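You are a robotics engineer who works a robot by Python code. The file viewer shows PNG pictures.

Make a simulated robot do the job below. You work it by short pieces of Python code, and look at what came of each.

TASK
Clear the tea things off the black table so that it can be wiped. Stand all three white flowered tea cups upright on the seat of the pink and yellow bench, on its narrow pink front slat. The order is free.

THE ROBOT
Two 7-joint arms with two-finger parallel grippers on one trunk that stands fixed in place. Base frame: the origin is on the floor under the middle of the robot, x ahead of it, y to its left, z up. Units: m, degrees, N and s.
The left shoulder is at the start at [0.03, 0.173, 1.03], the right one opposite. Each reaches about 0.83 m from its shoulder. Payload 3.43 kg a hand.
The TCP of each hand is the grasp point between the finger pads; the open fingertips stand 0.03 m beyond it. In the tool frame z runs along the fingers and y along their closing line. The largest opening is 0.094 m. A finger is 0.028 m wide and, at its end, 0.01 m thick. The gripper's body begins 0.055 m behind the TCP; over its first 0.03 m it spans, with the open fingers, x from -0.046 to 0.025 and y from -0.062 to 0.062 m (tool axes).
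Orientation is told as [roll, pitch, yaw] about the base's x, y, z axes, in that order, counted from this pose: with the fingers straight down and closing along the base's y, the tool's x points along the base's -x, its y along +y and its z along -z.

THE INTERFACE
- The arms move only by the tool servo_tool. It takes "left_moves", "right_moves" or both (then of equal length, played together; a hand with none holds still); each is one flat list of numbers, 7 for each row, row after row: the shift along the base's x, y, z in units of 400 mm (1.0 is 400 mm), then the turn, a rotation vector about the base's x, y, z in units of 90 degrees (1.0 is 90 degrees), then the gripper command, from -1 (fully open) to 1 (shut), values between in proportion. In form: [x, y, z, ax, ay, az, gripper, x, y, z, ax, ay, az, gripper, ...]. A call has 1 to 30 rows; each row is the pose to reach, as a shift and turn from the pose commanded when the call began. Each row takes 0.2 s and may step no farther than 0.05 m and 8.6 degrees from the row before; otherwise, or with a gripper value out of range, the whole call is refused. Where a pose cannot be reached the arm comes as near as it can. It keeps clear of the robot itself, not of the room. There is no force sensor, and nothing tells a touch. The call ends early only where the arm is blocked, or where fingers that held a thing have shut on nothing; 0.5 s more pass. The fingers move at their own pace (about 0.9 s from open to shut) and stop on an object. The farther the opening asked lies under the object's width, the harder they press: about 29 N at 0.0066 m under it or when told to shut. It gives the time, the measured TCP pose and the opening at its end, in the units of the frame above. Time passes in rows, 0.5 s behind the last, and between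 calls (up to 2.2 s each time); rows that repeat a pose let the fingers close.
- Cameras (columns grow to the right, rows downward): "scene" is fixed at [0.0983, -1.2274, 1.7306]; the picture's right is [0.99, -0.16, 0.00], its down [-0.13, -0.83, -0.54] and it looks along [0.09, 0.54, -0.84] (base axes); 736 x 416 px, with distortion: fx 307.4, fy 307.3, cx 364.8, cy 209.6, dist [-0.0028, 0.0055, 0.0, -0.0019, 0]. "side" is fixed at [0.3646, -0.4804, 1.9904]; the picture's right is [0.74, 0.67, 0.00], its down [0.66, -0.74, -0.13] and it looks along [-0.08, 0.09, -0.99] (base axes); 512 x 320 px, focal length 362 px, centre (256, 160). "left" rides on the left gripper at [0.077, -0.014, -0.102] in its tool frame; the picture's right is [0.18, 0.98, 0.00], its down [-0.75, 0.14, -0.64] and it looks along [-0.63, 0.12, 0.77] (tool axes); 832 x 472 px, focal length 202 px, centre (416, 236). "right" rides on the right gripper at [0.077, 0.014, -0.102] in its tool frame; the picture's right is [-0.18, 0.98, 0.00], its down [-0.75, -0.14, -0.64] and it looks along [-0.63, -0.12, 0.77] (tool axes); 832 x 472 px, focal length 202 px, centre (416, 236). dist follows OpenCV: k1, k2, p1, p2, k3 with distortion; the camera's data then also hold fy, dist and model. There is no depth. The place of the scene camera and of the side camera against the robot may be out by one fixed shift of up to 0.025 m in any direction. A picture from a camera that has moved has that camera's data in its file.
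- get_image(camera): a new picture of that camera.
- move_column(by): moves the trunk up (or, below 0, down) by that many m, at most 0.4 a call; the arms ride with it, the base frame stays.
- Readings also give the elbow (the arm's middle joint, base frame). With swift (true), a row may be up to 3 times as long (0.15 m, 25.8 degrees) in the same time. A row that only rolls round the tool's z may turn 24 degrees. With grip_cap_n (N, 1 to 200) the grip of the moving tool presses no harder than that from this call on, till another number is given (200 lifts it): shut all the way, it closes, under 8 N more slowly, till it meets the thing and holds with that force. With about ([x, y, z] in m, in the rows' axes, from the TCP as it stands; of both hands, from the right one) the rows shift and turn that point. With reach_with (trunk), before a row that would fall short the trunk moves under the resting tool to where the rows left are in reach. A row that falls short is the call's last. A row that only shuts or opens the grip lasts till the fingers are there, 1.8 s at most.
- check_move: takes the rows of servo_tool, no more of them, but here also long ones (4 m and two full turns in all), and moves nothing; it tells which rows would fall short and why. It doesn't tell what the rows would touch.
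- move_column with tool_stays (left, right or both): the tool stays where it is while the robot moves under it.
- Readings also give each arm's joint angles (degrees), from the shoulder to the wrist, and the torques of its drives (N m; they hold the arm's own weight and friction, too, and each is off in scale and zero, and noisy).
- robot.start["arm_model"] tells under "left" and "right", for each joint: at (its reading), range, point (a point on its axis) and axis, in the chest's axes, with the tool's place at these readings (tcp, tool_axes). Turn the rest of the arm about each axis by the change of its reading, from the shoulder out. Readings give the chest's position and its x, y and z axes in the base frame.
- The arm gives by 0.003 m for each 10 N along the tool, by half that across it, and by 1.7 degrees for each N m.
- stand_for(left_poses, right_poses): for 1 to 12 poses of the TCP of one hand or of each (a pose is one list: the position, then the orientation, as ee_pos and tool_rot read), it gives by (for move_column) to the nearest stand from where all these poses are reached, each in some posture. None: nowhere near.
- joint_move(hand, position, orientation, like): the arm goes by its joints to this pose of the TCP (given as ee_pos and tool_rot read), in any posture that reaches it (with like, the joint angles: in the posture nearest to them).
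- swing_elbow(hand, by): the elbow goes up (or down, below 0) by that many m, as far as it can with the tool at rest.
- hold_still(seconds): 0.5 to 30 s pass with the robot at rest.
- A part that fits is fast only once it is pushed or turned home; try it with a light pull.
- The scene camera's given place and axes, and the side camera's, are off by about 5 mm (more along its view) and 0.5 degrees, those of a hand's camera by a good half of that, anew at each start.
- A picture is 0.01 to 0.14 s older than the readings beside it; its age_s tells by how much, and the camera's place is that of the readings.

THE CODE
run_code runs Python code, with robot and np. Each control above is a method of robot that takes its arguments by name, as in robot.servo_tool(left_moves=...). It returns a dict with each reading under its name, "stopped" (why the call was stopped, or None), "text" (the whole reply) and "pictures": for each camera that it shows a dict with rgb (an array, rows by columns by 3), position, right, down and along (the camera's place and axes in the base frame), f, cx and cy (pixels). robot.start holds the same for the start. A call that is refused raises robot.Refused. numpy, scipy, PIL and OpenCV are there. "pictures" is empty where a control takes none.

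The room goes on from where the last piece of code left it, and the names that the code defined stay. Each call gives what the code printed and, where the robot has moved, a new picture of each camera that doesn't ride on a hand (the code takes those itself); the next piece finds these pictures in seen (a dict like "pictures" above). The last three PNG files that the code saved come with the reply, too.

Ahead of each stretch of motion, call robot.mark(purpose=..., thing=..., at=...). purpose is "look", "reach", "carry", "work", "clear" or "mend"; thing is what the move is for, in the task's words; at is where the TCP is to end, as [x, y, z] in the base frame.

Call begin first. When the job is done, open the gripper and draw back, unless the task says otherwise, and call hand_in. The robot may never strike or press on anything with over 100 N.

Request:
begin()

```text
The code runs in /workdir/runs/start0.
t: 0.0
left_ee_pos: [0.4258, -0.0521, 0.9907]
left_tool_rot: [0.0, -0.1, 0.0]
left_opening: 0.0942
left_joint angles: [-43.4, 37.9, -13.3, 91.0, -9.8, 63.0, 37.4]
left_joint torques: [-3.73, -12.81, 1.87, -5.9, 0.18, -0.05, -0.03]
left_elbow: [0.2016, 0.1137, 1.2995]
right_ee_pos: [0.3169, -0.4223, 1.0381]
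right_tool_rot: [-0.1, 0.0, -0.1]
right_opening: 0.0942
right_joint angles: [21.8, -0.7, -7.3, 104.5, -19.0, 67.2, -23.0]
right_joint torques: [-2.39, -8.68, 2.78, -6.15, -0.1, -0.07, 0.06]
right_elbow: [0.0567, -0.298, 1.3295]
trunk travel left (down, up): [-0.147, 0.263]
chest position: [0.0017, 0.0011, 1.0309]
chest axes: [[1.0, 0.0, 0.0], [0.0, 1.0, 0.0], [0.0, 0.0, 1.0]]
at 0 s; pictures: scene, side
```

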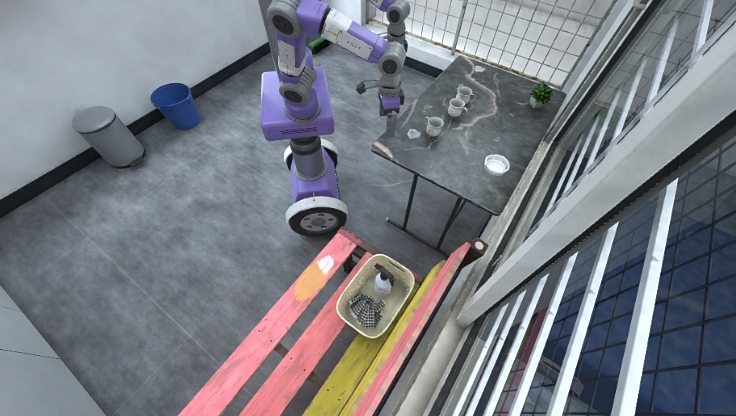

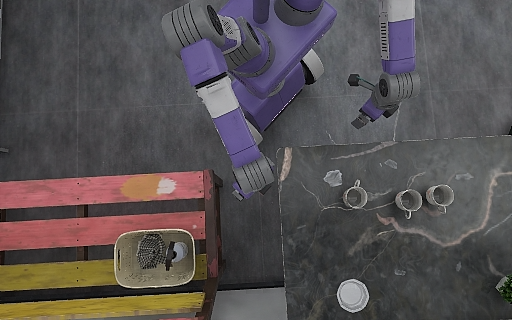

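```python
from PIL import Image
import cv2
print(robot.start.keys())
P=robot.start['pictures']
for k,v in P.items(): print(k,{a:b for a,b in v.items() if a!='rgb'})
def crop(pic,box,s,name):
    im=Image.fromarray(pic['rgb']).crop(box); im=im.resize((im.width*s,im.height*s),Image.BICUBIC); im.save(name)
crop(P['scene'],(340,30,580,230),5,'a.png')
crop(P['side'],(270,120,512,320),5,'b.png')
r=robot.get_image(camera='right'); print(r.keys(), r['text'])
R0=r['pictures']['right']; Image.fromarray(R0['rgb']).save('c.png')
print(robot.start['arm_model'])
```

```text
dict_keys(['stopped', 'text', 't', 'left_ee_pos', 'left_tool_rot', 'left_opening', 'left_joint angles', 'left_joint torques', 'left_elbow', 'right_ee_pos', 'right_tool_rot', 'right_opening', 'right_joint angles', 'right_joint torques', 'right_elbow', 'trunk travel left (down, up)', 'chest position', 'chest axes', 'pictures', 'arm_model'])
scene {'position': array([ 0.0983, -1.2274,  1.7306]), 'right': array([ 0.9873, -0.1586,  0.    ]), 'down': array([-0.1332, -0.829 , -0.5432]), 'along': array([ 0.0862,  0.5363, -0.8396]), 'f': 307.4, 'cx': 364.8, 'cy': 209.6, 'fy': 307.3, 'dist': array([-0.0028,  0.0055,  0.    , -0.0019,  0.    ]), 'model': 'radial', 'age_s': 0.03}
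right {'position': array([ 0.2393, -0.409 ,  1.1406]), 'right': array([ 0.1847,  0.9828, -0.001 ]), 'down': array([ 0.7539, -0.141 ,  0.6417]), 'along': array([ 0.6305, -0.1193, -0.7669]), 'f': 201.8, 'cx': 416.0, 'cy': 236.0, 'age_s': 0.018}
left {'position': array([ 0.3488, -0.0657,  1.0929]), 'right': array([-1.851e-01,  9.827e-01,  8.000e-04]), 'down': array([0.7538, 0.1414, 0.6417]), 'along': array([ 0.6305,  0.1194, -0.767 ]), 'f': 201.8, 'cx': 416.0, 'cy': 236.0, 'age_s': 0.018}
side {'position': array([ 0.3646, -0.4804,  1.9904]), 'right': array([0.7425, 0.6698, 0.    ]), 'down': array([ 0.6645, -0.7367, -0.1254]), 'along': array([-0.084 ,  0.0931, -0.9921]), 'f': 362.2, 'cx': 256.0, 'cy': 160.0, 'age_s': 0.046}
dict_keys(['stopped', 'text', 'taken', 'pictures']) taken
{'left': {'at': [-43.4, 37.94, -13.31, 91.04, -9.84, 62.95, 37.4], 'range': [[-129.0, 129.0], [-84.0, 118.0], [-147.0, 147.0], [2.0, 147.0], [-164.0, 164.0], [-115.0, 115.0], [-172.0, 172.0]], 'point': [[0.03, 0.1192, -0.1485], [0.03, 0.1734, 0.0], [0.0732, 0.1612, 0.0857], [0.1994, 0.1134, 0.27], [0.2831, 0.057, 0.2578], [0.4263, -0.0525, 0.1658], [0.4263, -0.0525, 0.0958]], 'axis': [[0.0, 0.3429, 0.9394], [0.6871, 0.6825, -0.2491], [-0.4467, 0.1265, -0.8857], [0.5368, 0.8299, -0.1523], [-0.7075, 0.5411, 0.4546], [0.6075, 0.7943, 0.0], [-0.0002, 0.0001, 1.0]], 'slides': [False, False, False, False, False, False, False], 'tcp': [0.4263, -0.0525, -0.0392], 'tool_axes': [[-1.0, 0.0, -0.0002], [0.0, 1.0, -0.0001], [0.0002, -0.0001, -1.0]]}, 'right': {'at': [21.79, -0.66, -7.31, 104.53, -19.05, 67.23, -23.04], 'range': [[-129.0, 129.0], [-84.0, 118.0], [-147.0, 147.0], [2.0, 147.0], [-164.0, 164.0], [-115.0, 115.0], [-172.0, 172.0]], 'point': [[0.03, -0.1192, -0.1485], [0.03, -0.1734, 0.0], [0.029, -0.2062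, 0.091], [0.0576, -0.299, 0.2978], [0.1458, -0.3492, 0.2919], [0.3175, -0.4222, 0.2135], [0.3175, -0.4222, 0.1435]], 'axis': [[0.0, 0.3429, -0.9394], [0.3712, 0.8723, 0.3184], [-0.0107, -0.3389, 0.9408], [0.4863, 0.8203, 0.301], [0.8485, -0.361, -0.387], [0.3916, 0.9202, 0.0001], [0.0, 0.0001, -1.0]], 'slides': [False, False, False, False, False, False, False], 'tcp': [0.3175, -0.4222, 0.0085], 'tool_axes': [[-1.0, 0.0001, 0.0], [0.0001, 1.0, 0.0001], [0.0, 0.0001, -1.0]]}}
at 0 s; pictures: a.png, b.png, c.png
```

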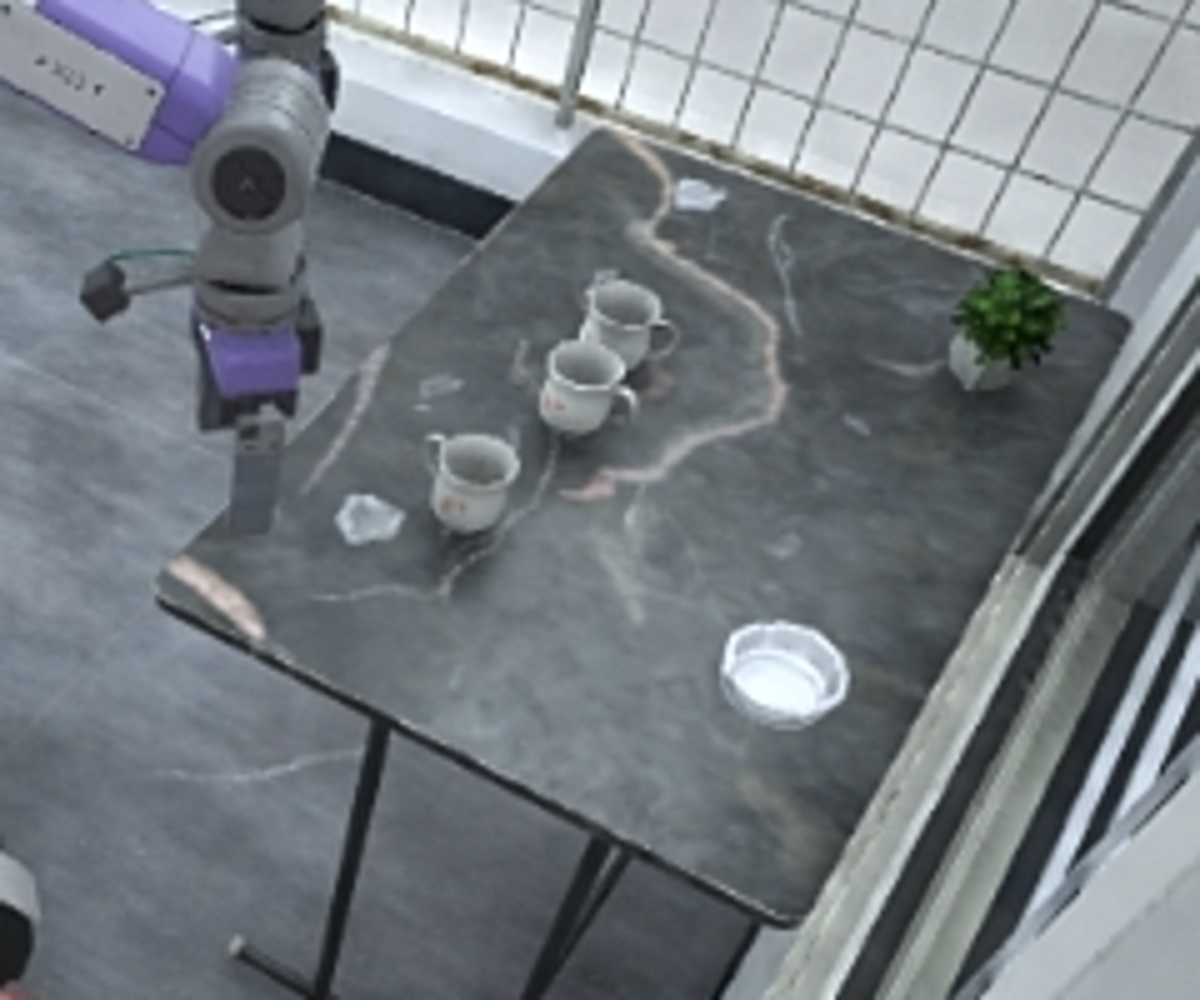

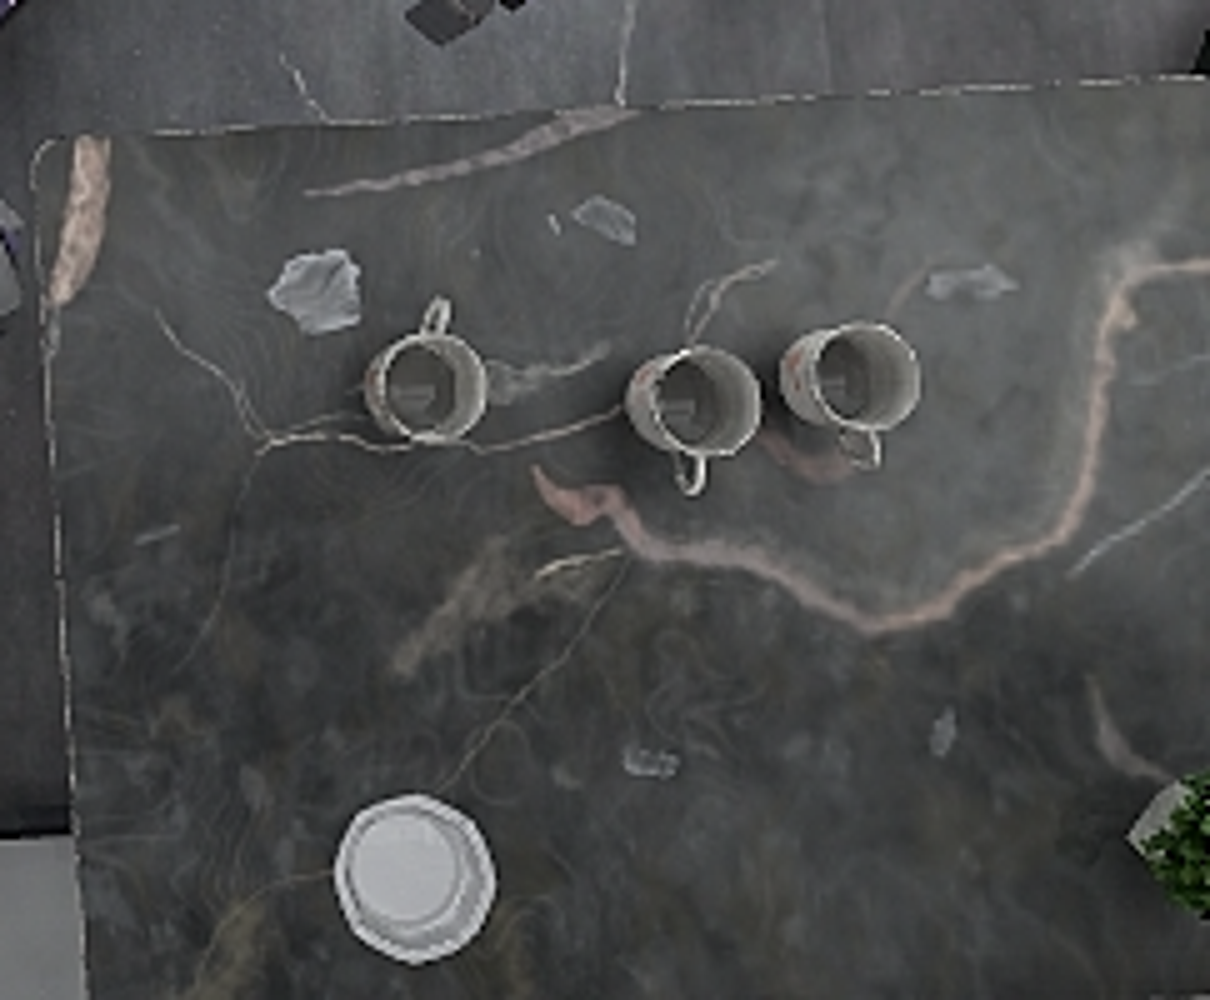

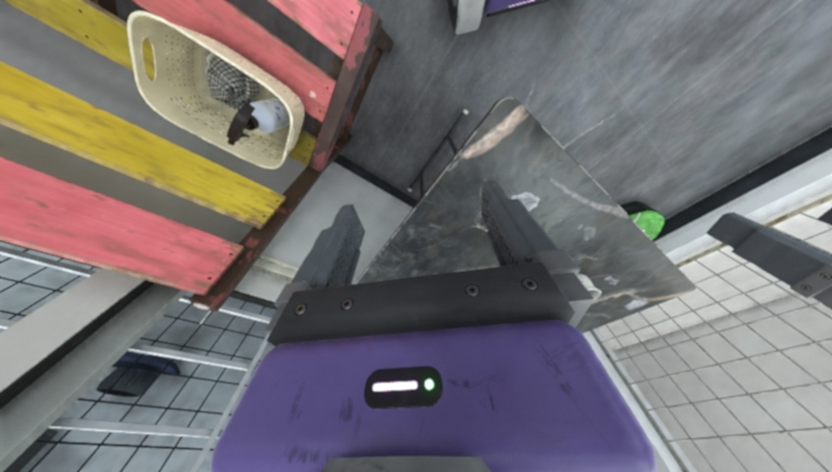

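```python
crop(P['scene'],(170,210,500,416),4,'a.png')
crop(P['side'],(0,140,256,320),5,'b.png')
crop(P['left'],(0,0,832,472),2,'c.png')
```

```text
at 0 s; pictures: a.png, b.png, c.png
```

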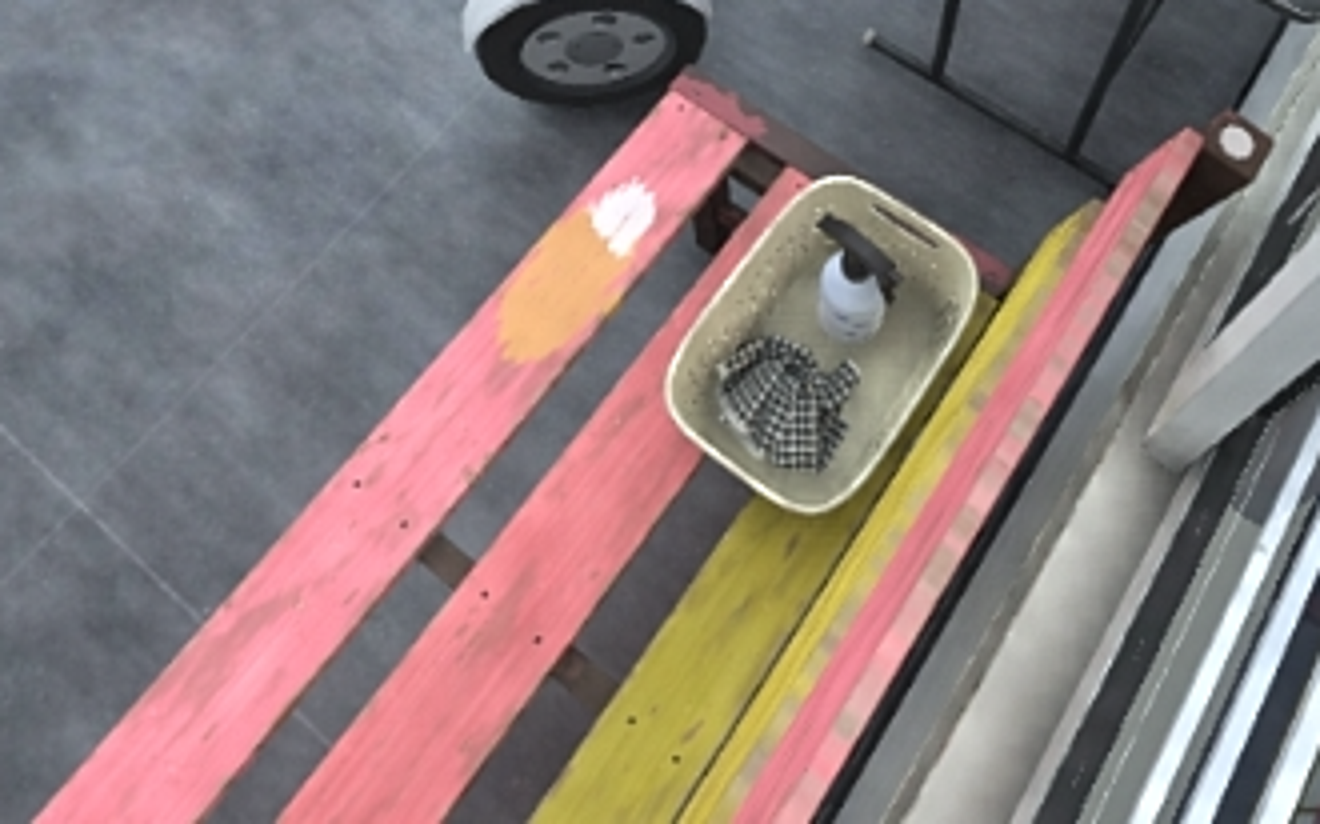

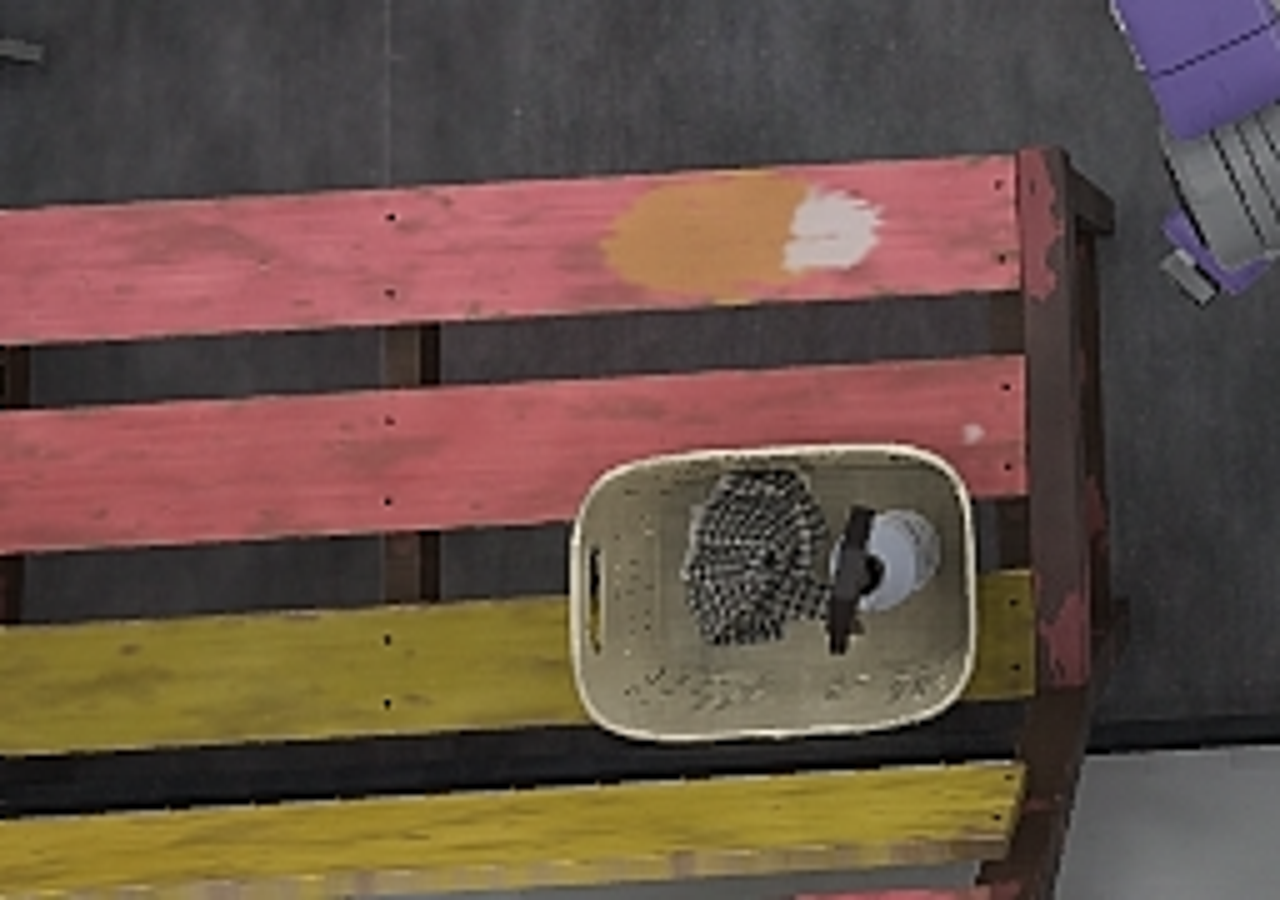

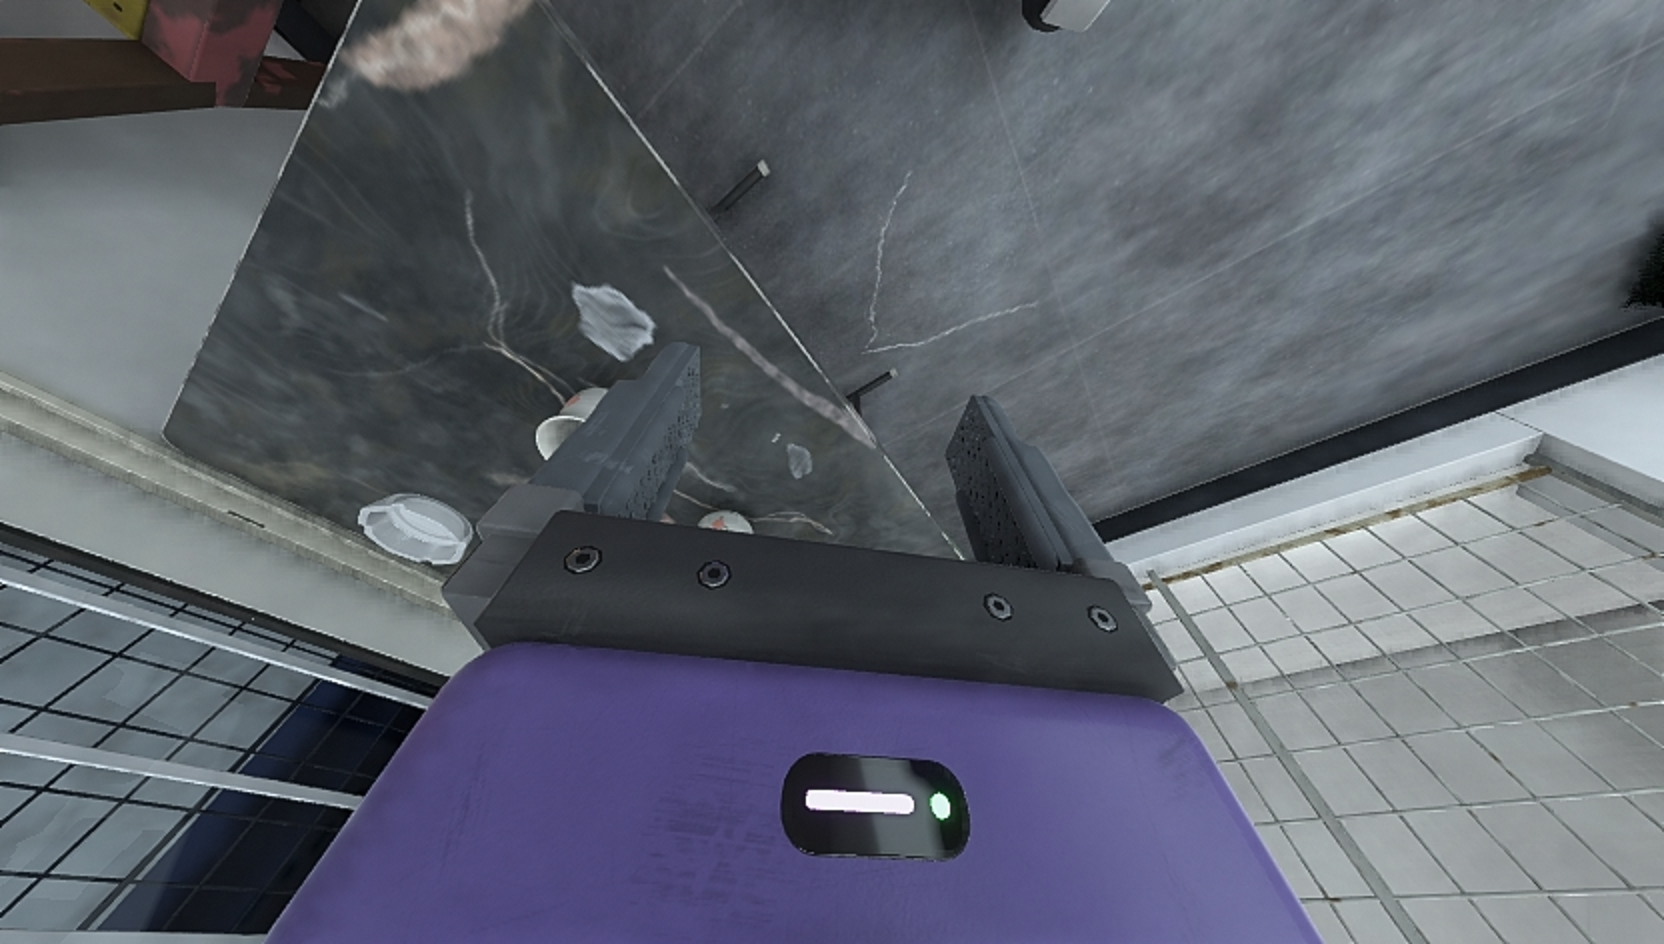

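```python
crop(P['right'],(230,0,430,180),6,'a.png')
crop(P['right'],(430,80,710,330),5,'b.png')
crop(P['left'],(150,0,500,300),4,'c.png')
```

```text
at 0 s; pictures: a.png, b.png, c.png
```

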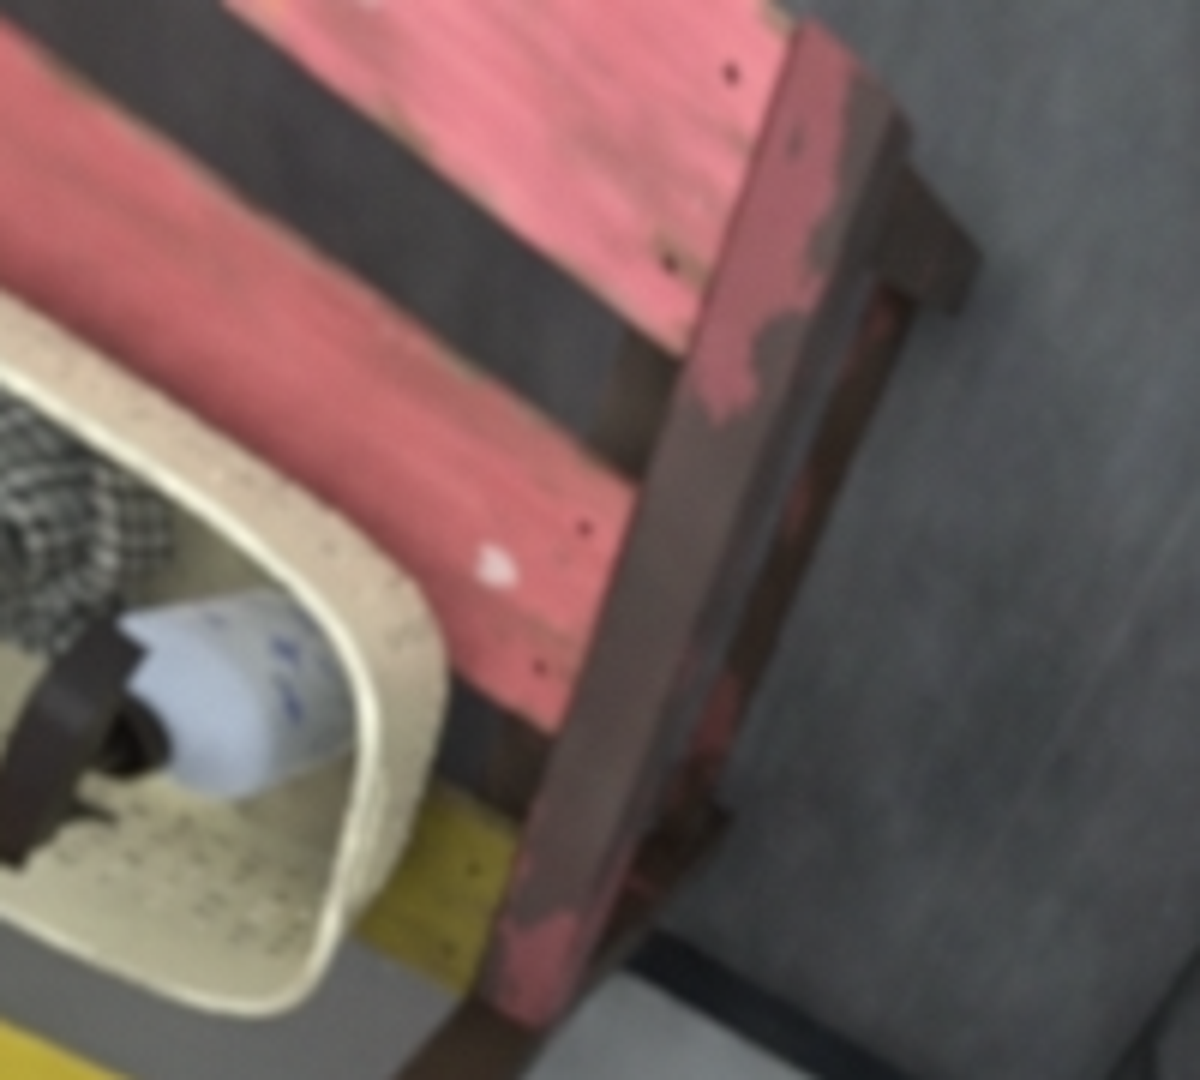

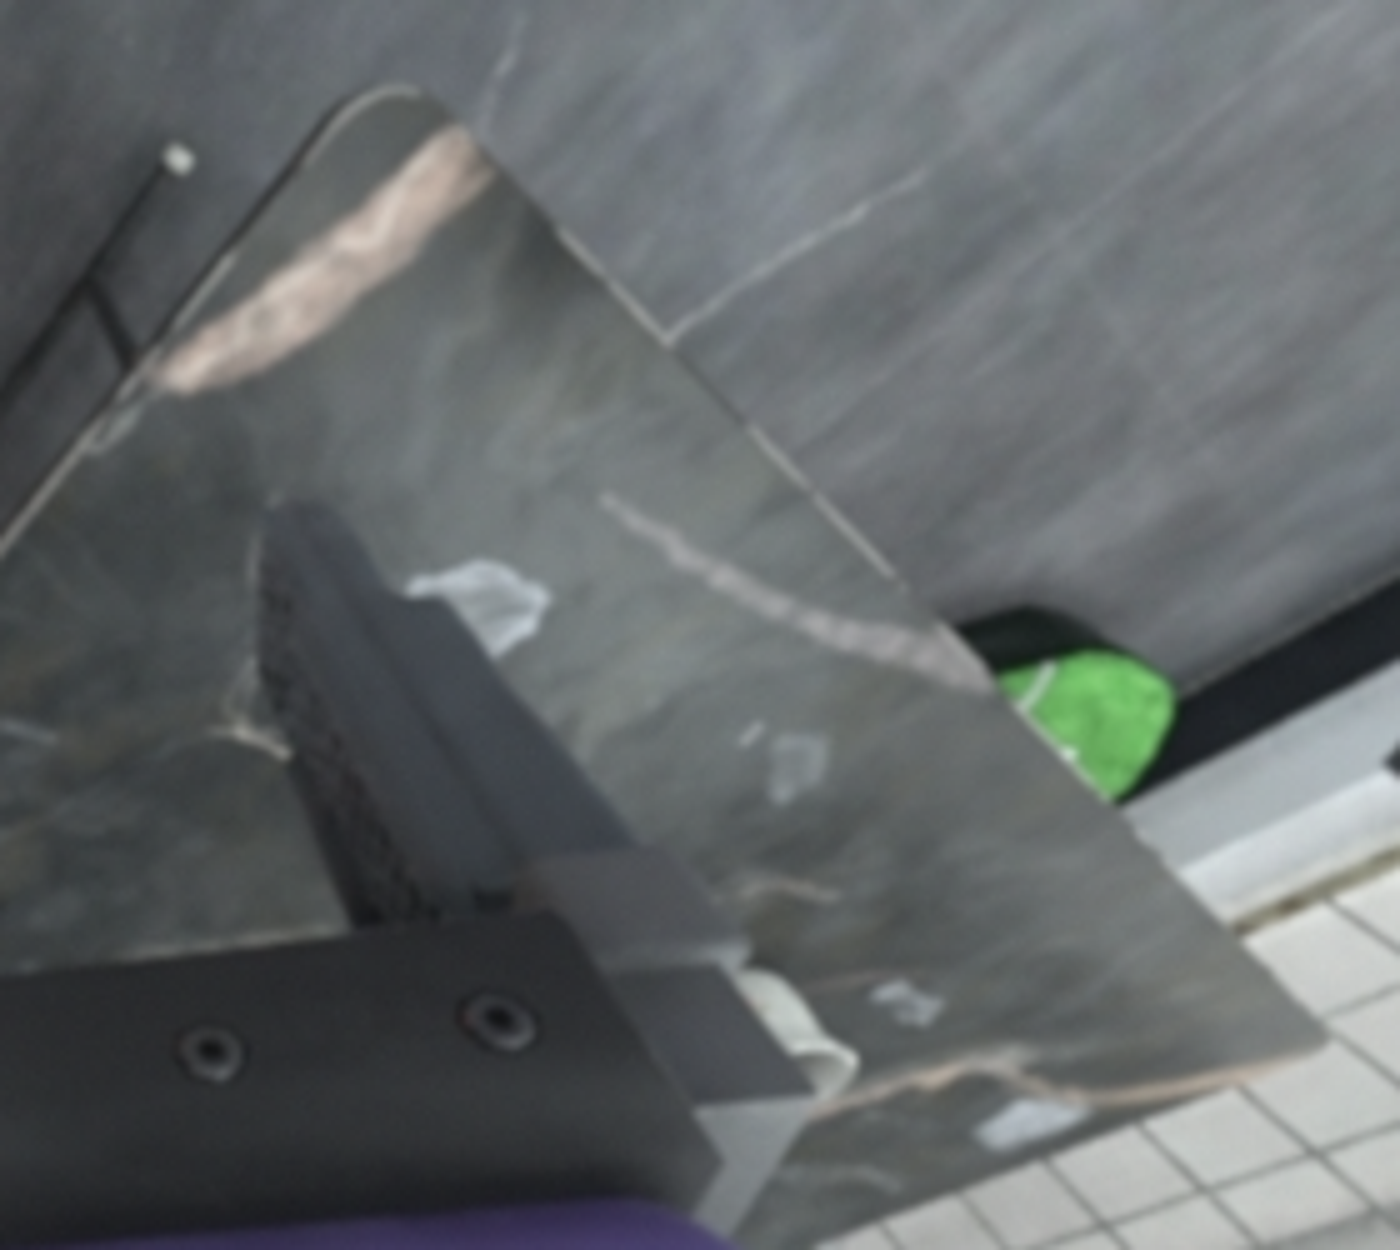

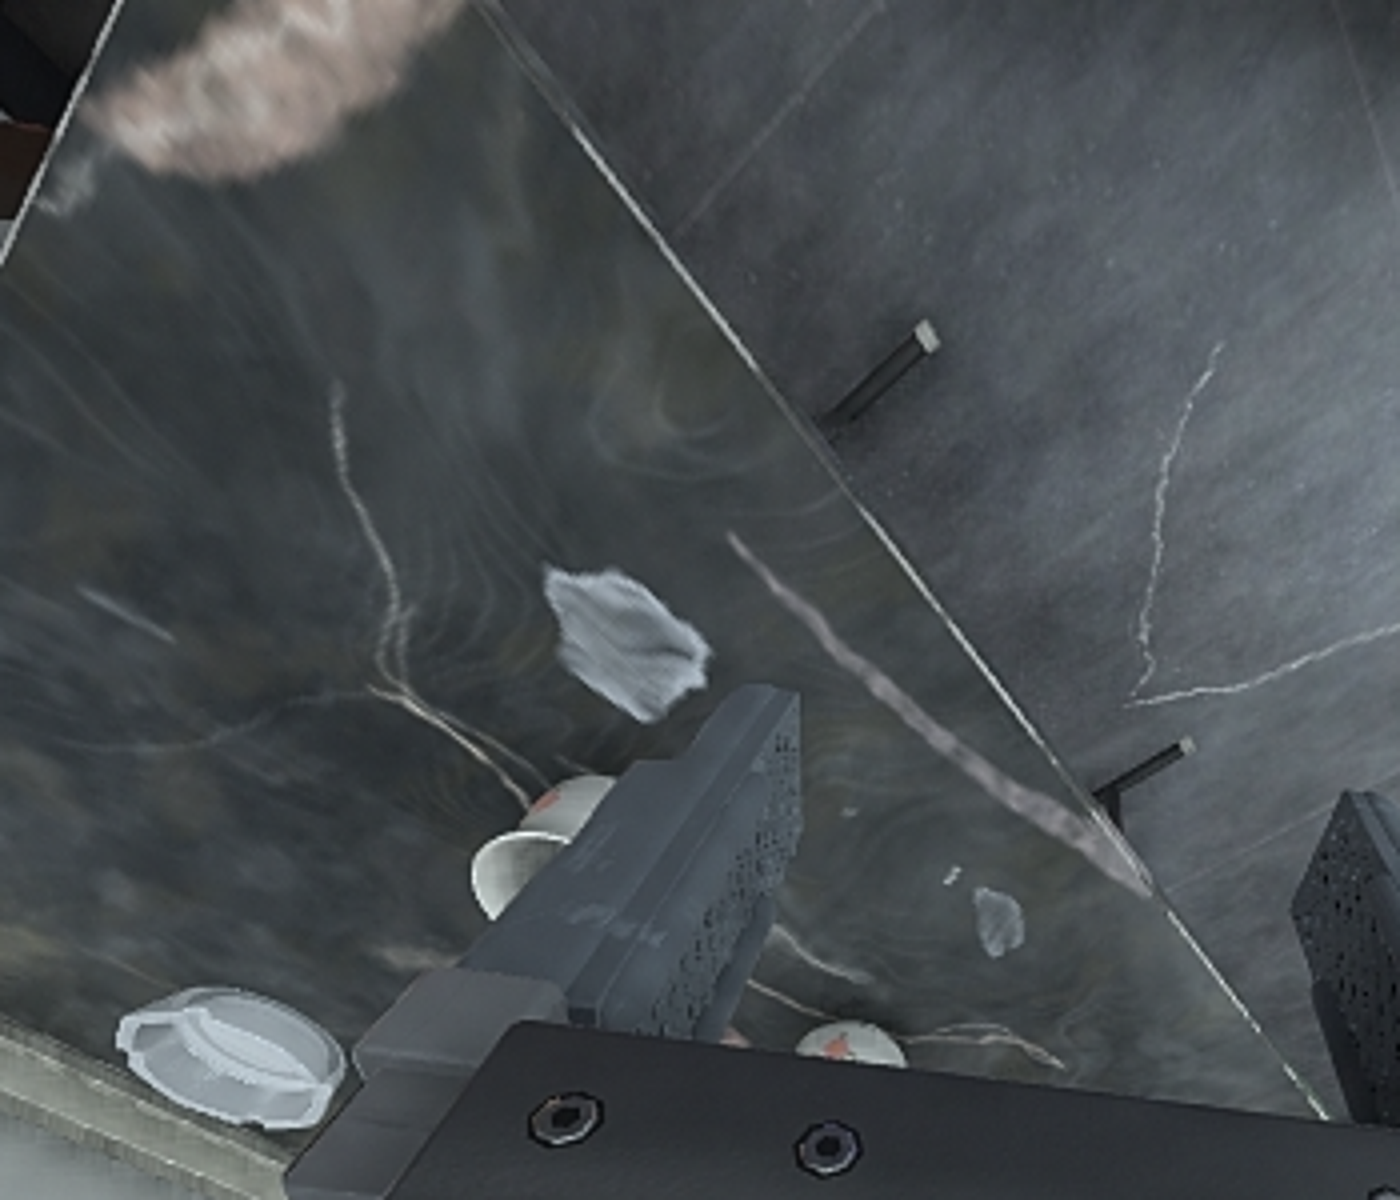

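```python
from scipy.optimize import least_squares
from scipy.spatial.transform import Rotation as Rot
def camR(c): 
    M=np.array([c['right'],c['down'],c['along']],float); u,s,vt=np.linalg.svd(M); return u@vt
def proj(c,X):
    X=np.atleast_2d(X); q=(X-c['position'])@camR(c).T
    x=q[:,0]/q[:,2]; y=q[:,1]/q[:,2]
    if 'dist' in c:
        k1,k2,p1,p2,k3=c['dist']; r2=x*x+y*y; g=1+k1*r2+k2*r2**2+k3*r2**3
        x,y=x*g+2*p1*x*y+p2*(r2+2*x*x), y*g+p1*(r2+2*y*y)+2*p2*x*y
    return np.stack([c['f']*x+c['cx'],c.get('fy',c['f'])*y+c['cy']],1)
def ray(c,uv):
    x=(uv[0]-c['cx'])/c['f']; y=(uv[1]-c['cy'])/c.get('fy',c['f'])
    if 'dist' in c:
        x,y=cv2.undistortPoints(np.array([[[x,y]]],float),np.eye(3),np.array(c['dist'],float))[0,0]
    d=camR(c).T@np.array([x,y,1]); return d/np.linalg.norm(d)
def onz(c,uv,z):
    d=ray(c,uv); return c['position']+d*(z-c['position'][2])/d[2]
def tri(obs):
    A=np.zeros((3,3));b=np.zeros(3)
    for c,uv in obs:
        d=ray(c,uv);M=np.eye(3)-np.outer(d,d);A+=M;b+=M@c['position']
    return np.linalg.solve(A,b)
def adj(c,p):
    c=dict(c); R=Rot.from_rotvec(p[3:6]).as_matrix(); M=camR(c)@R.T
    c['position']=c['position']+p[:3]; c['right'],c['down'],c['along']=M; return c
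def mk(o,s): return lambda u,v:(o[0]+u/s,o[1]+v/s)
L=mk((150,0),4);Rb=mk((430,80),5);Ra=mk((230,0),6);St=mk((270,120),5);Ct=mk((340,30),5);Sb=mk((0,140),5);Cb=mk((170,210),4)
F={
'tip':dict(left=L(729,535),right=Rb(603,496),side=St(304,193),scene=Ct(303,492)),
'mark':dict(left=L(952,876),right=Rb(751,735),side=St(554,224),scene=Ct(424,406)),
'blc':dict(left=L(547,568),right=Rb(405,588),side=St(268,294)),
'junc':dict(left=L(400,695),right=Rb(235,728),side=St(268,442),scene=Ct(443,590)),
'sb':dict(left=L(999,921),right=Rb(796,765),side=St(606,220),scene=Ct(441,385)),
'vend':dict(left=L(1063,1066),right=Rb(838,897),side=St(776,263),scene=Ct(524,342)),
'foot':dict(left=L(926,336),right=Rb(178,158),scene=Ct(237,947)),
's1':dict(right=Ra(731,73),side=Sb(998,184),scene=Cb(681,107)),
's2':dict(right=Ra(670,262),side=Sb(1001,259),scene=Cb(724,137)),
's3':dict(right=Ra(584,526),side=Sb(1005,386),scene=Cb(797,185)),
's4':dict(right=Ra(541,666),side=Sb(1008,466)),
's5':dict(right=Ra(474,866),side=Sb(1013,602)),
'm1':dict(side=Sb(391,217),scene=Cb(357,484)),
'm2':dict(side=Sb(391,293),scene=Cb(404,524)),
'm3':dict(side=Sb(389,421),scene=Cb(485,594)),
'm4':dict(side=Sb(389,501),scene=Cb(538,639)),
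'm5':dict(side=Sb(387,639),scene=Cb(631,720)),
'm6':dict(side=Sb(387,703),scene=Cb(676,759)),
'A':dict(side=St(435,387),scene=Ct(479,461)),
'B':dict(side=St(708,402),scene=Ct(586,364)),
'C':dict(side=St(867,377),scene=Ct(624,304)),
}
names=list(F); cams=['scene','side','left','right']
X0=np.array([tri([(P[c],uv) for c,uv in F[n].items()]) for n in names])
def unpack(p):
    sh=p[:3]; C={}
    for i,c in enumerate(cams):
        q=p[3+6*i:9+6*i].copy()
        if i<2:q[:3]+=sh
        C[c]=adj(P[c],q)
    return C,p[27:].reshape(-1,3)
def res(p):
    C,X=unpack(p); r=list(p[:3]/0.015)
    for i,c in enumerate(cams):
        q=p[3+6*i:9+6*i]; k=1 if i<2 else .5
        r+=list(q[:3]/(0.005*k))+list(q[3:]/np.radians(.4*k))
    for n,x in zip(names,X):
        for c,uv in F[n].items(): r+=list((proj(C[c],x)[0]-uv)/0.5)
    return np.array(r)
s=least_squares(res,np.r_[np.zeros(27),X0.ravel()],loss='soft_l1')
C,X=unpack(s.x); np.set_printoptions(precision=4,suppress=True,linewidth=150)
print(s.x[:3]); print(s.x[3:27].reshape(4,6))
for n,x,x0 in zip(names,X,X0): print(n,x,x0,[np.round(proj(C[c],x)[0]-uv,1) for c,uv in F[n].items()])
```

```text
[ 0.0063  0.0047 -0.0023]
[[ 0.0013 -0.0012  0.0017  0.0078 -0.0085 -0.0032]
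 [-0.0006  0.0018 -0.002   0.006   0.0011  0.0005]
 [ 0.0032 -0.0008 -0.0011 -0.0021 -0.0018  0.0025]
 [-0.0041  0.0007  0.0011  0.0011  0.003  -0.0006]]
tip [ 0.4518 -0.1765  0.7599] [ 0.4473 -0.1817  0.7514] [array([ 0., -0.]), array([-0.1, -0.1]), array([0.1, 0.1]), array([ 0. , -0.3])]
mark [ 0.5929 -0.0784  0.759 ] [ 0.5876 -0.0839  0.7543] [array([ 0. , -0.1]), array([0.1, 0.1]), array([0.1, 0.3]), array([-0.2,  0.1])]
blc [ 0.4787 -0.248   0.7577] [ 0.4779 -0.2527  0.7572] [array([-0.1,  0.4]), array([ 0.3, -1.2]), array([-0.5,  0.7])]
junc [ 0.5433 -0.3199  0.7592] [ 0.5387 -0.3262  0.7542] [array([-0.,  0.]), array([-0. ,  0.1]), array([ 0.2, -0.2]), array([-0.2,  0.3])]
sb [ 0.6169 -0.0513  0.7592] [ 0.6115 -0.0572  0.755 ] [array([-0. , -0.1]), array([-0. ,  0.2]), array([ 0.2, -0.1]), array([-0.3,  0.1])]
vend [0.7207 0.0029 0.76  ] [ 0.7134 -0.0042  0.7569] [array([ 0.1, -0.3]), array([-0.2,  0.3]), array([-0.1, -0.2]), array([ 0.2, -0.4])]
foot [ 0.4368 -0.2035  0.0075] [ 0.4331 -0.2028 -0.0257] [array([-0.1,  0.2]), array([-0.1, -0.2]), array([ 0. , -0.1])]
s1 [ 0.1121 -0.5336  0.4658] [ 0.103  -0.5429  0.4435] [array([-0.1, -0. ]), array([0.2, 0. ]), array([-0.1,  0. ])]
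s2 [ 0.1562 -0.5784  0.4629] [ 0.1484 -0.5886  0.4422] [array([-0.,  0.]), array([0., 0.]), array([-0.1, -0. ])]
s3 [ 0.2303 -0.6522  0.4645] [ 0.2238 -0.6635  0.4474] [array([-0., -0.]), array([-0. , -0.1]), array([0.2, 0. ])]
s4 [ 0.2772 -0.6988  0.4616] [ 0.2782 -0.7165  0.4317] [array([-0., -0.]), array([0.1, 0. ])]
s5 [ 0.3545 -0.7754  0.4657] [ 0.3576 -0.7922  0.4451] [array([0.1, 0.1]), array([-0.1, -0. ])]
m1 [-0.2484 -0.8961  0.4622] [-0.2615 -0.9123  0.4629] [array([-0., -0.]), array([0., 0.])]
m2 [-0.203  -0.9406  0.462 ] [-0.2159 -0.9568  0.4633] [array([-0., -0.]), array([0., 0.])]
m3 [-0.1281 -1.015   0.4633] [-0.1406 -1.0311  0.4655] [array([-0., -0.]), array([0., 0.])]
m4 [-0.0816 -1.0606  0.4628] [-0.0938 -1.0766  0.4655] [array([-0., -0.]), array([0., 0.])]
m5 [-0.0036 -1.1386  0.4632] [-0.0155 -1.1544  0.4667] [array([-0., -0.]), array([0., 0.])]
m6 [ 0.0324 -1.1744  0.462 ] [ 0.0205 -1.1901  0.4658] [array([0., 0.]), array([-0., -0.])]
A [ 0.5909 -0.2304  0.8218] [ 0.5821 -0.2377  0.8073] [array([-0., -0.]), array([0.1, 0. ])]
B [ 0.7257 -0.1213  0.8248] [ 0.7187 -0.1262  0.8074] [array([-0.1, -0.1]), array([0.2, 0. ])]
C [ 0.7916 -0.0404  0.824 ] [ 0.7857 -0.0434  0.8048] [array([-0.1, -0.1]), array([0.2, 0. ])]
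at 0 s; pictures: none, as the robot has not moved
```

```python
def avg(cam,n=8):
    ps=[robot.get_image(camera=cam)['pictures'][cam] for _ in range(n)]
    p=dict(ps[0]); p['rgb']=np.mean([q['rgb'].astype(float) for q in ps],0).round().astype(np.uint8); return p
for c in ['scene','side']: C[c]['rgb']=avg(c)['rgb']
crop(C['scene'],(415,75,490,145),14,'a.png')
crop(C['side'],(335,170,465,230),12,'b.png')
for n,uv in dict(fr0=Sb(1016,154),bk0=Sb(1020,290),fr1=Sb(0,210),bk1=Sb(0,345),frm=Sb(390,188),bkm=Sb(390,324)).items(): print(n,onz(C['side'],uv,.463))
for n,uv in dict(hA=St(443,299),hB=St(694,494),hC=St(876,467)).items(): print(n,onz(C['side'],uv,.812))
for n,uv in dict(b1=Sb(640,457),b2=Sb(920,446),b3=Sb(975,600),b4=Sb(570,600)).items(): print(n,onz(C['side'],uv,.6))
for n,uv in dict(t0=St(33,138),t1=St(1200,76),t2=St(88,995)).items(): print(n,onz(C['side'],uv,.759))
```

```text
fr0 [ 0.1048 -0.5054  0.463 ]
bk0 [ 0.1855 -0.5865  0.463 ]
fr1 [-0.4955 -1.1116  0.463 ]
bk1 [-0.4126 -1.188   0.463 ]
frm [-0.2662 -0.8794  0.463 ]
bkm [-0.1847 -0.9589  0.463 ]
hA [ 0.5602 -0.1813  0.812 ]
hB [ 0.7602 -0.1693  0.812 ]
hC [ 0.8363 -0.0775  0.812 ]
b1 [ 0.0757 -0.8589  0.6   ]
b2 [ 0.2262 -0.712   0.6   ]
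b3 [ 0.3343 -0.7664  0.6   ]
b4 [ 0.1107 -0.9681  0.6   ]
t0 [ 0.2885 -0.2721  0.759 ]
t1 [0.8582 0.3014 0.759 ]
t2 [ 0.6879 -0.6675  0.759 ]
at 0 s; pictures: a.png, b.png
```

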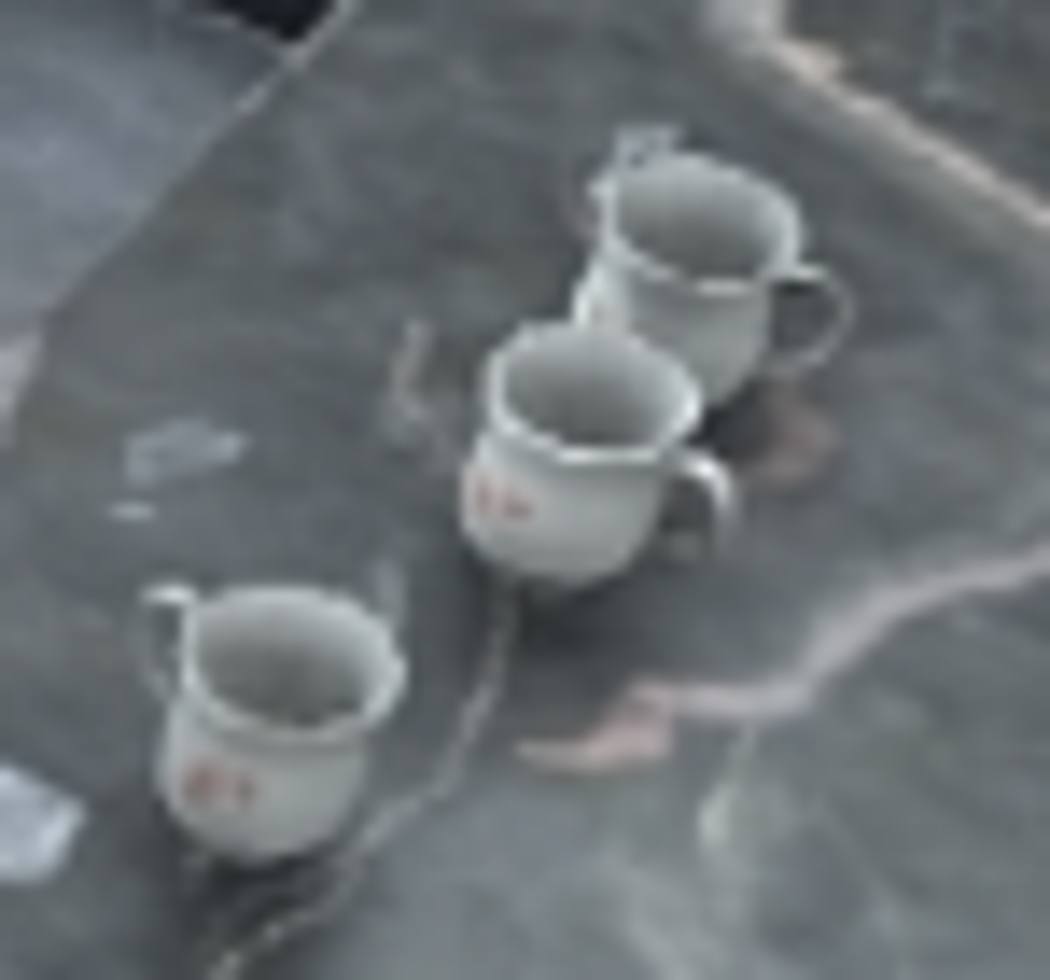

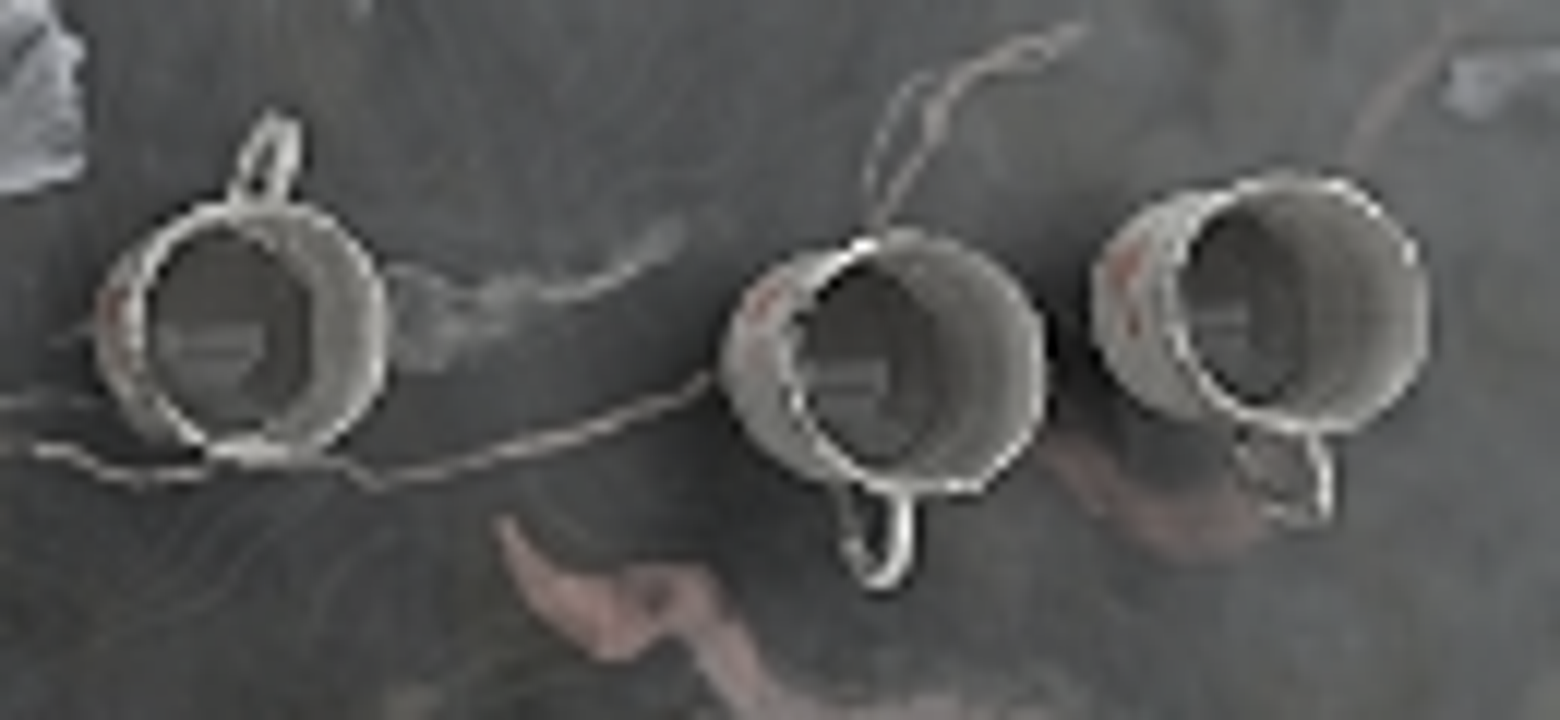

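```python
AM=robot.start['arm_model']
def fk(q,hand='right',chest=np.array([0,0,1.03])):
    m=AM[hand]; R=np.eye(3); t=np.zeros(3); pts=[]
    for i in range(7):
        p=np.array(m['point'][i]); a=np.array(m['axis'][i]); a/=np.linalg.norm(a)
        pts.append(R@p+t+chest)
        Ri=Rot.from_rotvec(a*np.radians(q[i]-m['at'][i])).as_matrix()
        t=R@(p-Ri@p)+t; R=R@Ri
    return R@np.array(m['tcp'])+t+chest, R@np.array(m['tool_axes']).T, np.array(pts)
for e in (2,10,20,30,40):
    q=list(AM['right']['at']); q[3]=e; _,_,pts=fk(q); print(e,np.linalg.norm(pts[5]-pts[1]))
S0=np.array([0.145,-0.546]); SD=np.array([-0.599,-0.6038]); SD/=np.linalg.norm(SD)
def slat(s): return S0+SD*s
cups={'A':X[names.index('A')],'B':X[names.index('B')],'C':X[names.index('C')]}
for n,yaw,ts in (('A',-40,(0,15)),('B',10,(20,25,30,35,40)),('C',12,(40,45,50,55,60))):
    for t in ts:
        r=robot.stand_for(right_poses=[[*cups[n][:2],0.803,0,-t,yaw]]); print(n,t,r['text'])
for s_,t,yaw in ((.09,0,-45),(.22,35,-70),(.35,52,-85)):
    r=robot.stand_for(right_poses=[[*slat(s_),0.505,0,-t,yaw]]); print(s_,slat(s_),t,r['text'])
```

```text
2 0.6211889880855623
10 0.6238751330065642
20 0.6229651412918331
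30 0.6173214783549812
40 0.6069873037049733
A 0 by: 0.0
A 15 by: 0.0
B 20 by: None
B 25 by: None
B 30 by: None
B 35 by: 0.0
B 40 by: 0.0
C 40 by: None
C 45 by: None
C 50 by: None
C 55 by: None
C 60 by: None
0.09 [ 0.0816 -0.6099] 0 by: -0.1
0.22 [-0.0099 -0.7022] 35 by: -0.1
0.35 [-0.1015 -0.7945] 52 by: -0.1
at 0 s; pictures: scene, side
```

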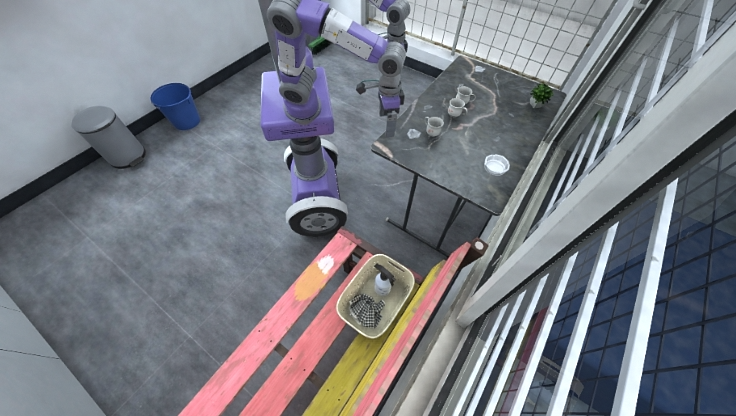

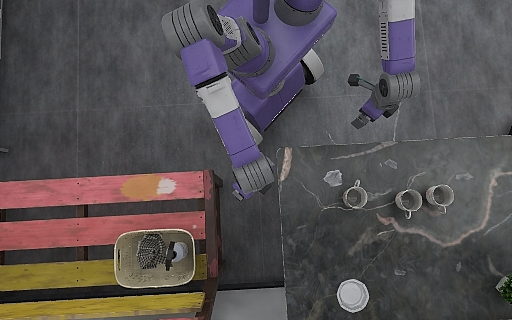

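```python
R0=np.diag([-1.,1,-1])
def Rt(rpy): return Rot.from_euler('xyz',rpy,degrees=True).as_matrix()@R0
def ik(p,R,q0,chest,hand='right',w=0.002):
    rg=np.array(AM[hand]['range'])
    def f(q):
        pp,RR,_=fk(q,hand,chest); return np.r_[(pp-p)*100,Rot.from_matrix(RR@R.T).as_rotvec()*30,(q-q0)*w]
    s=least_squares(f,np.clip(q0,rg[:,0]+.1,rg[:,1]-.1),bounds=(rg[:,0],rg[:,1])); return s.x,np.linalg.norm(s.fun[:3])/100
q0=np.array(AM['right']['at'])
for t in (50,55,60,65):
    for cz in (1.03,.93,.89):
        q,e=ik(np.r_[cups['C'][:2],.803],Rt([0,-t,10]),q0,np.array([0,0,cz])); print(t,cz,q.round(0),round(e,4))
st=robot.start
def row_to(p,rpy,g,p0,R_0):
    return [*((np.array(p)-p0)/.4),*(Rot.from_matrix(Rt(rpy)@R_0.T).as_rotvec()/(np.pi/2)),g]
for t in (50,55,60,65,70):
    r=robot.check_move(left_moves=[-.1,.8,0,0,0,0,-1],right_moves=row_to([*cups['C'][:2],.803],[0,-t,10],-1,np.array(st['right_ee_pos']),Rt(st['right_tool_rot']))); print(t,r['text'])
    print(robot.stand_for(right_poses=[[*cups['C'][:2],0.803,0,-t,10]])['text'])
```

```text
50 1.03 [ -8.  93.  -8.  19. -17.  22.   5.] 0.0001
50 0.93 [-12.  78.  -9.  32. -17.  25.   7.] 0.0
50 0.89 [-12.  75.  -7.  30. -18.  29.   7.] 0.0
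55 1.03 [-10.  88. -17.  33.  -8.   8.   5.] 0.0
55 0.93 [-14.  75. -15.  41. -12.  13.   8.] 0.0
55 0.89 [-15.  72. -13.  41. -15.  17.   8.] 0.0
60 1.03 [-11.  87. -19.  39.   4.  -2.  -5.] 0.0
60 0.93 [-16.  74. -20.  48.  -1.   3.   1.] 0.0
60 0.89 [-17.  70. -19.  48.  -6.   7.   4.] 0.0
65 1.03 [ -9.  86. -12.  42.   9. -11. -17.] 0.0
65 0.93 [-16.  73. -18.  52.   7.  -6. -10.] 0.0
65 0.89 [-18.  70. -20.  53.   4.  -2.  -5.] 0.0
50 every row is in reach
by: None
55 every row is in reach
by: None
60 every row is in reach
by: None
65 every row is in reach
by: None
70 every row is in reach
by: -0.1
at 0 s; pictures: scene, side
```

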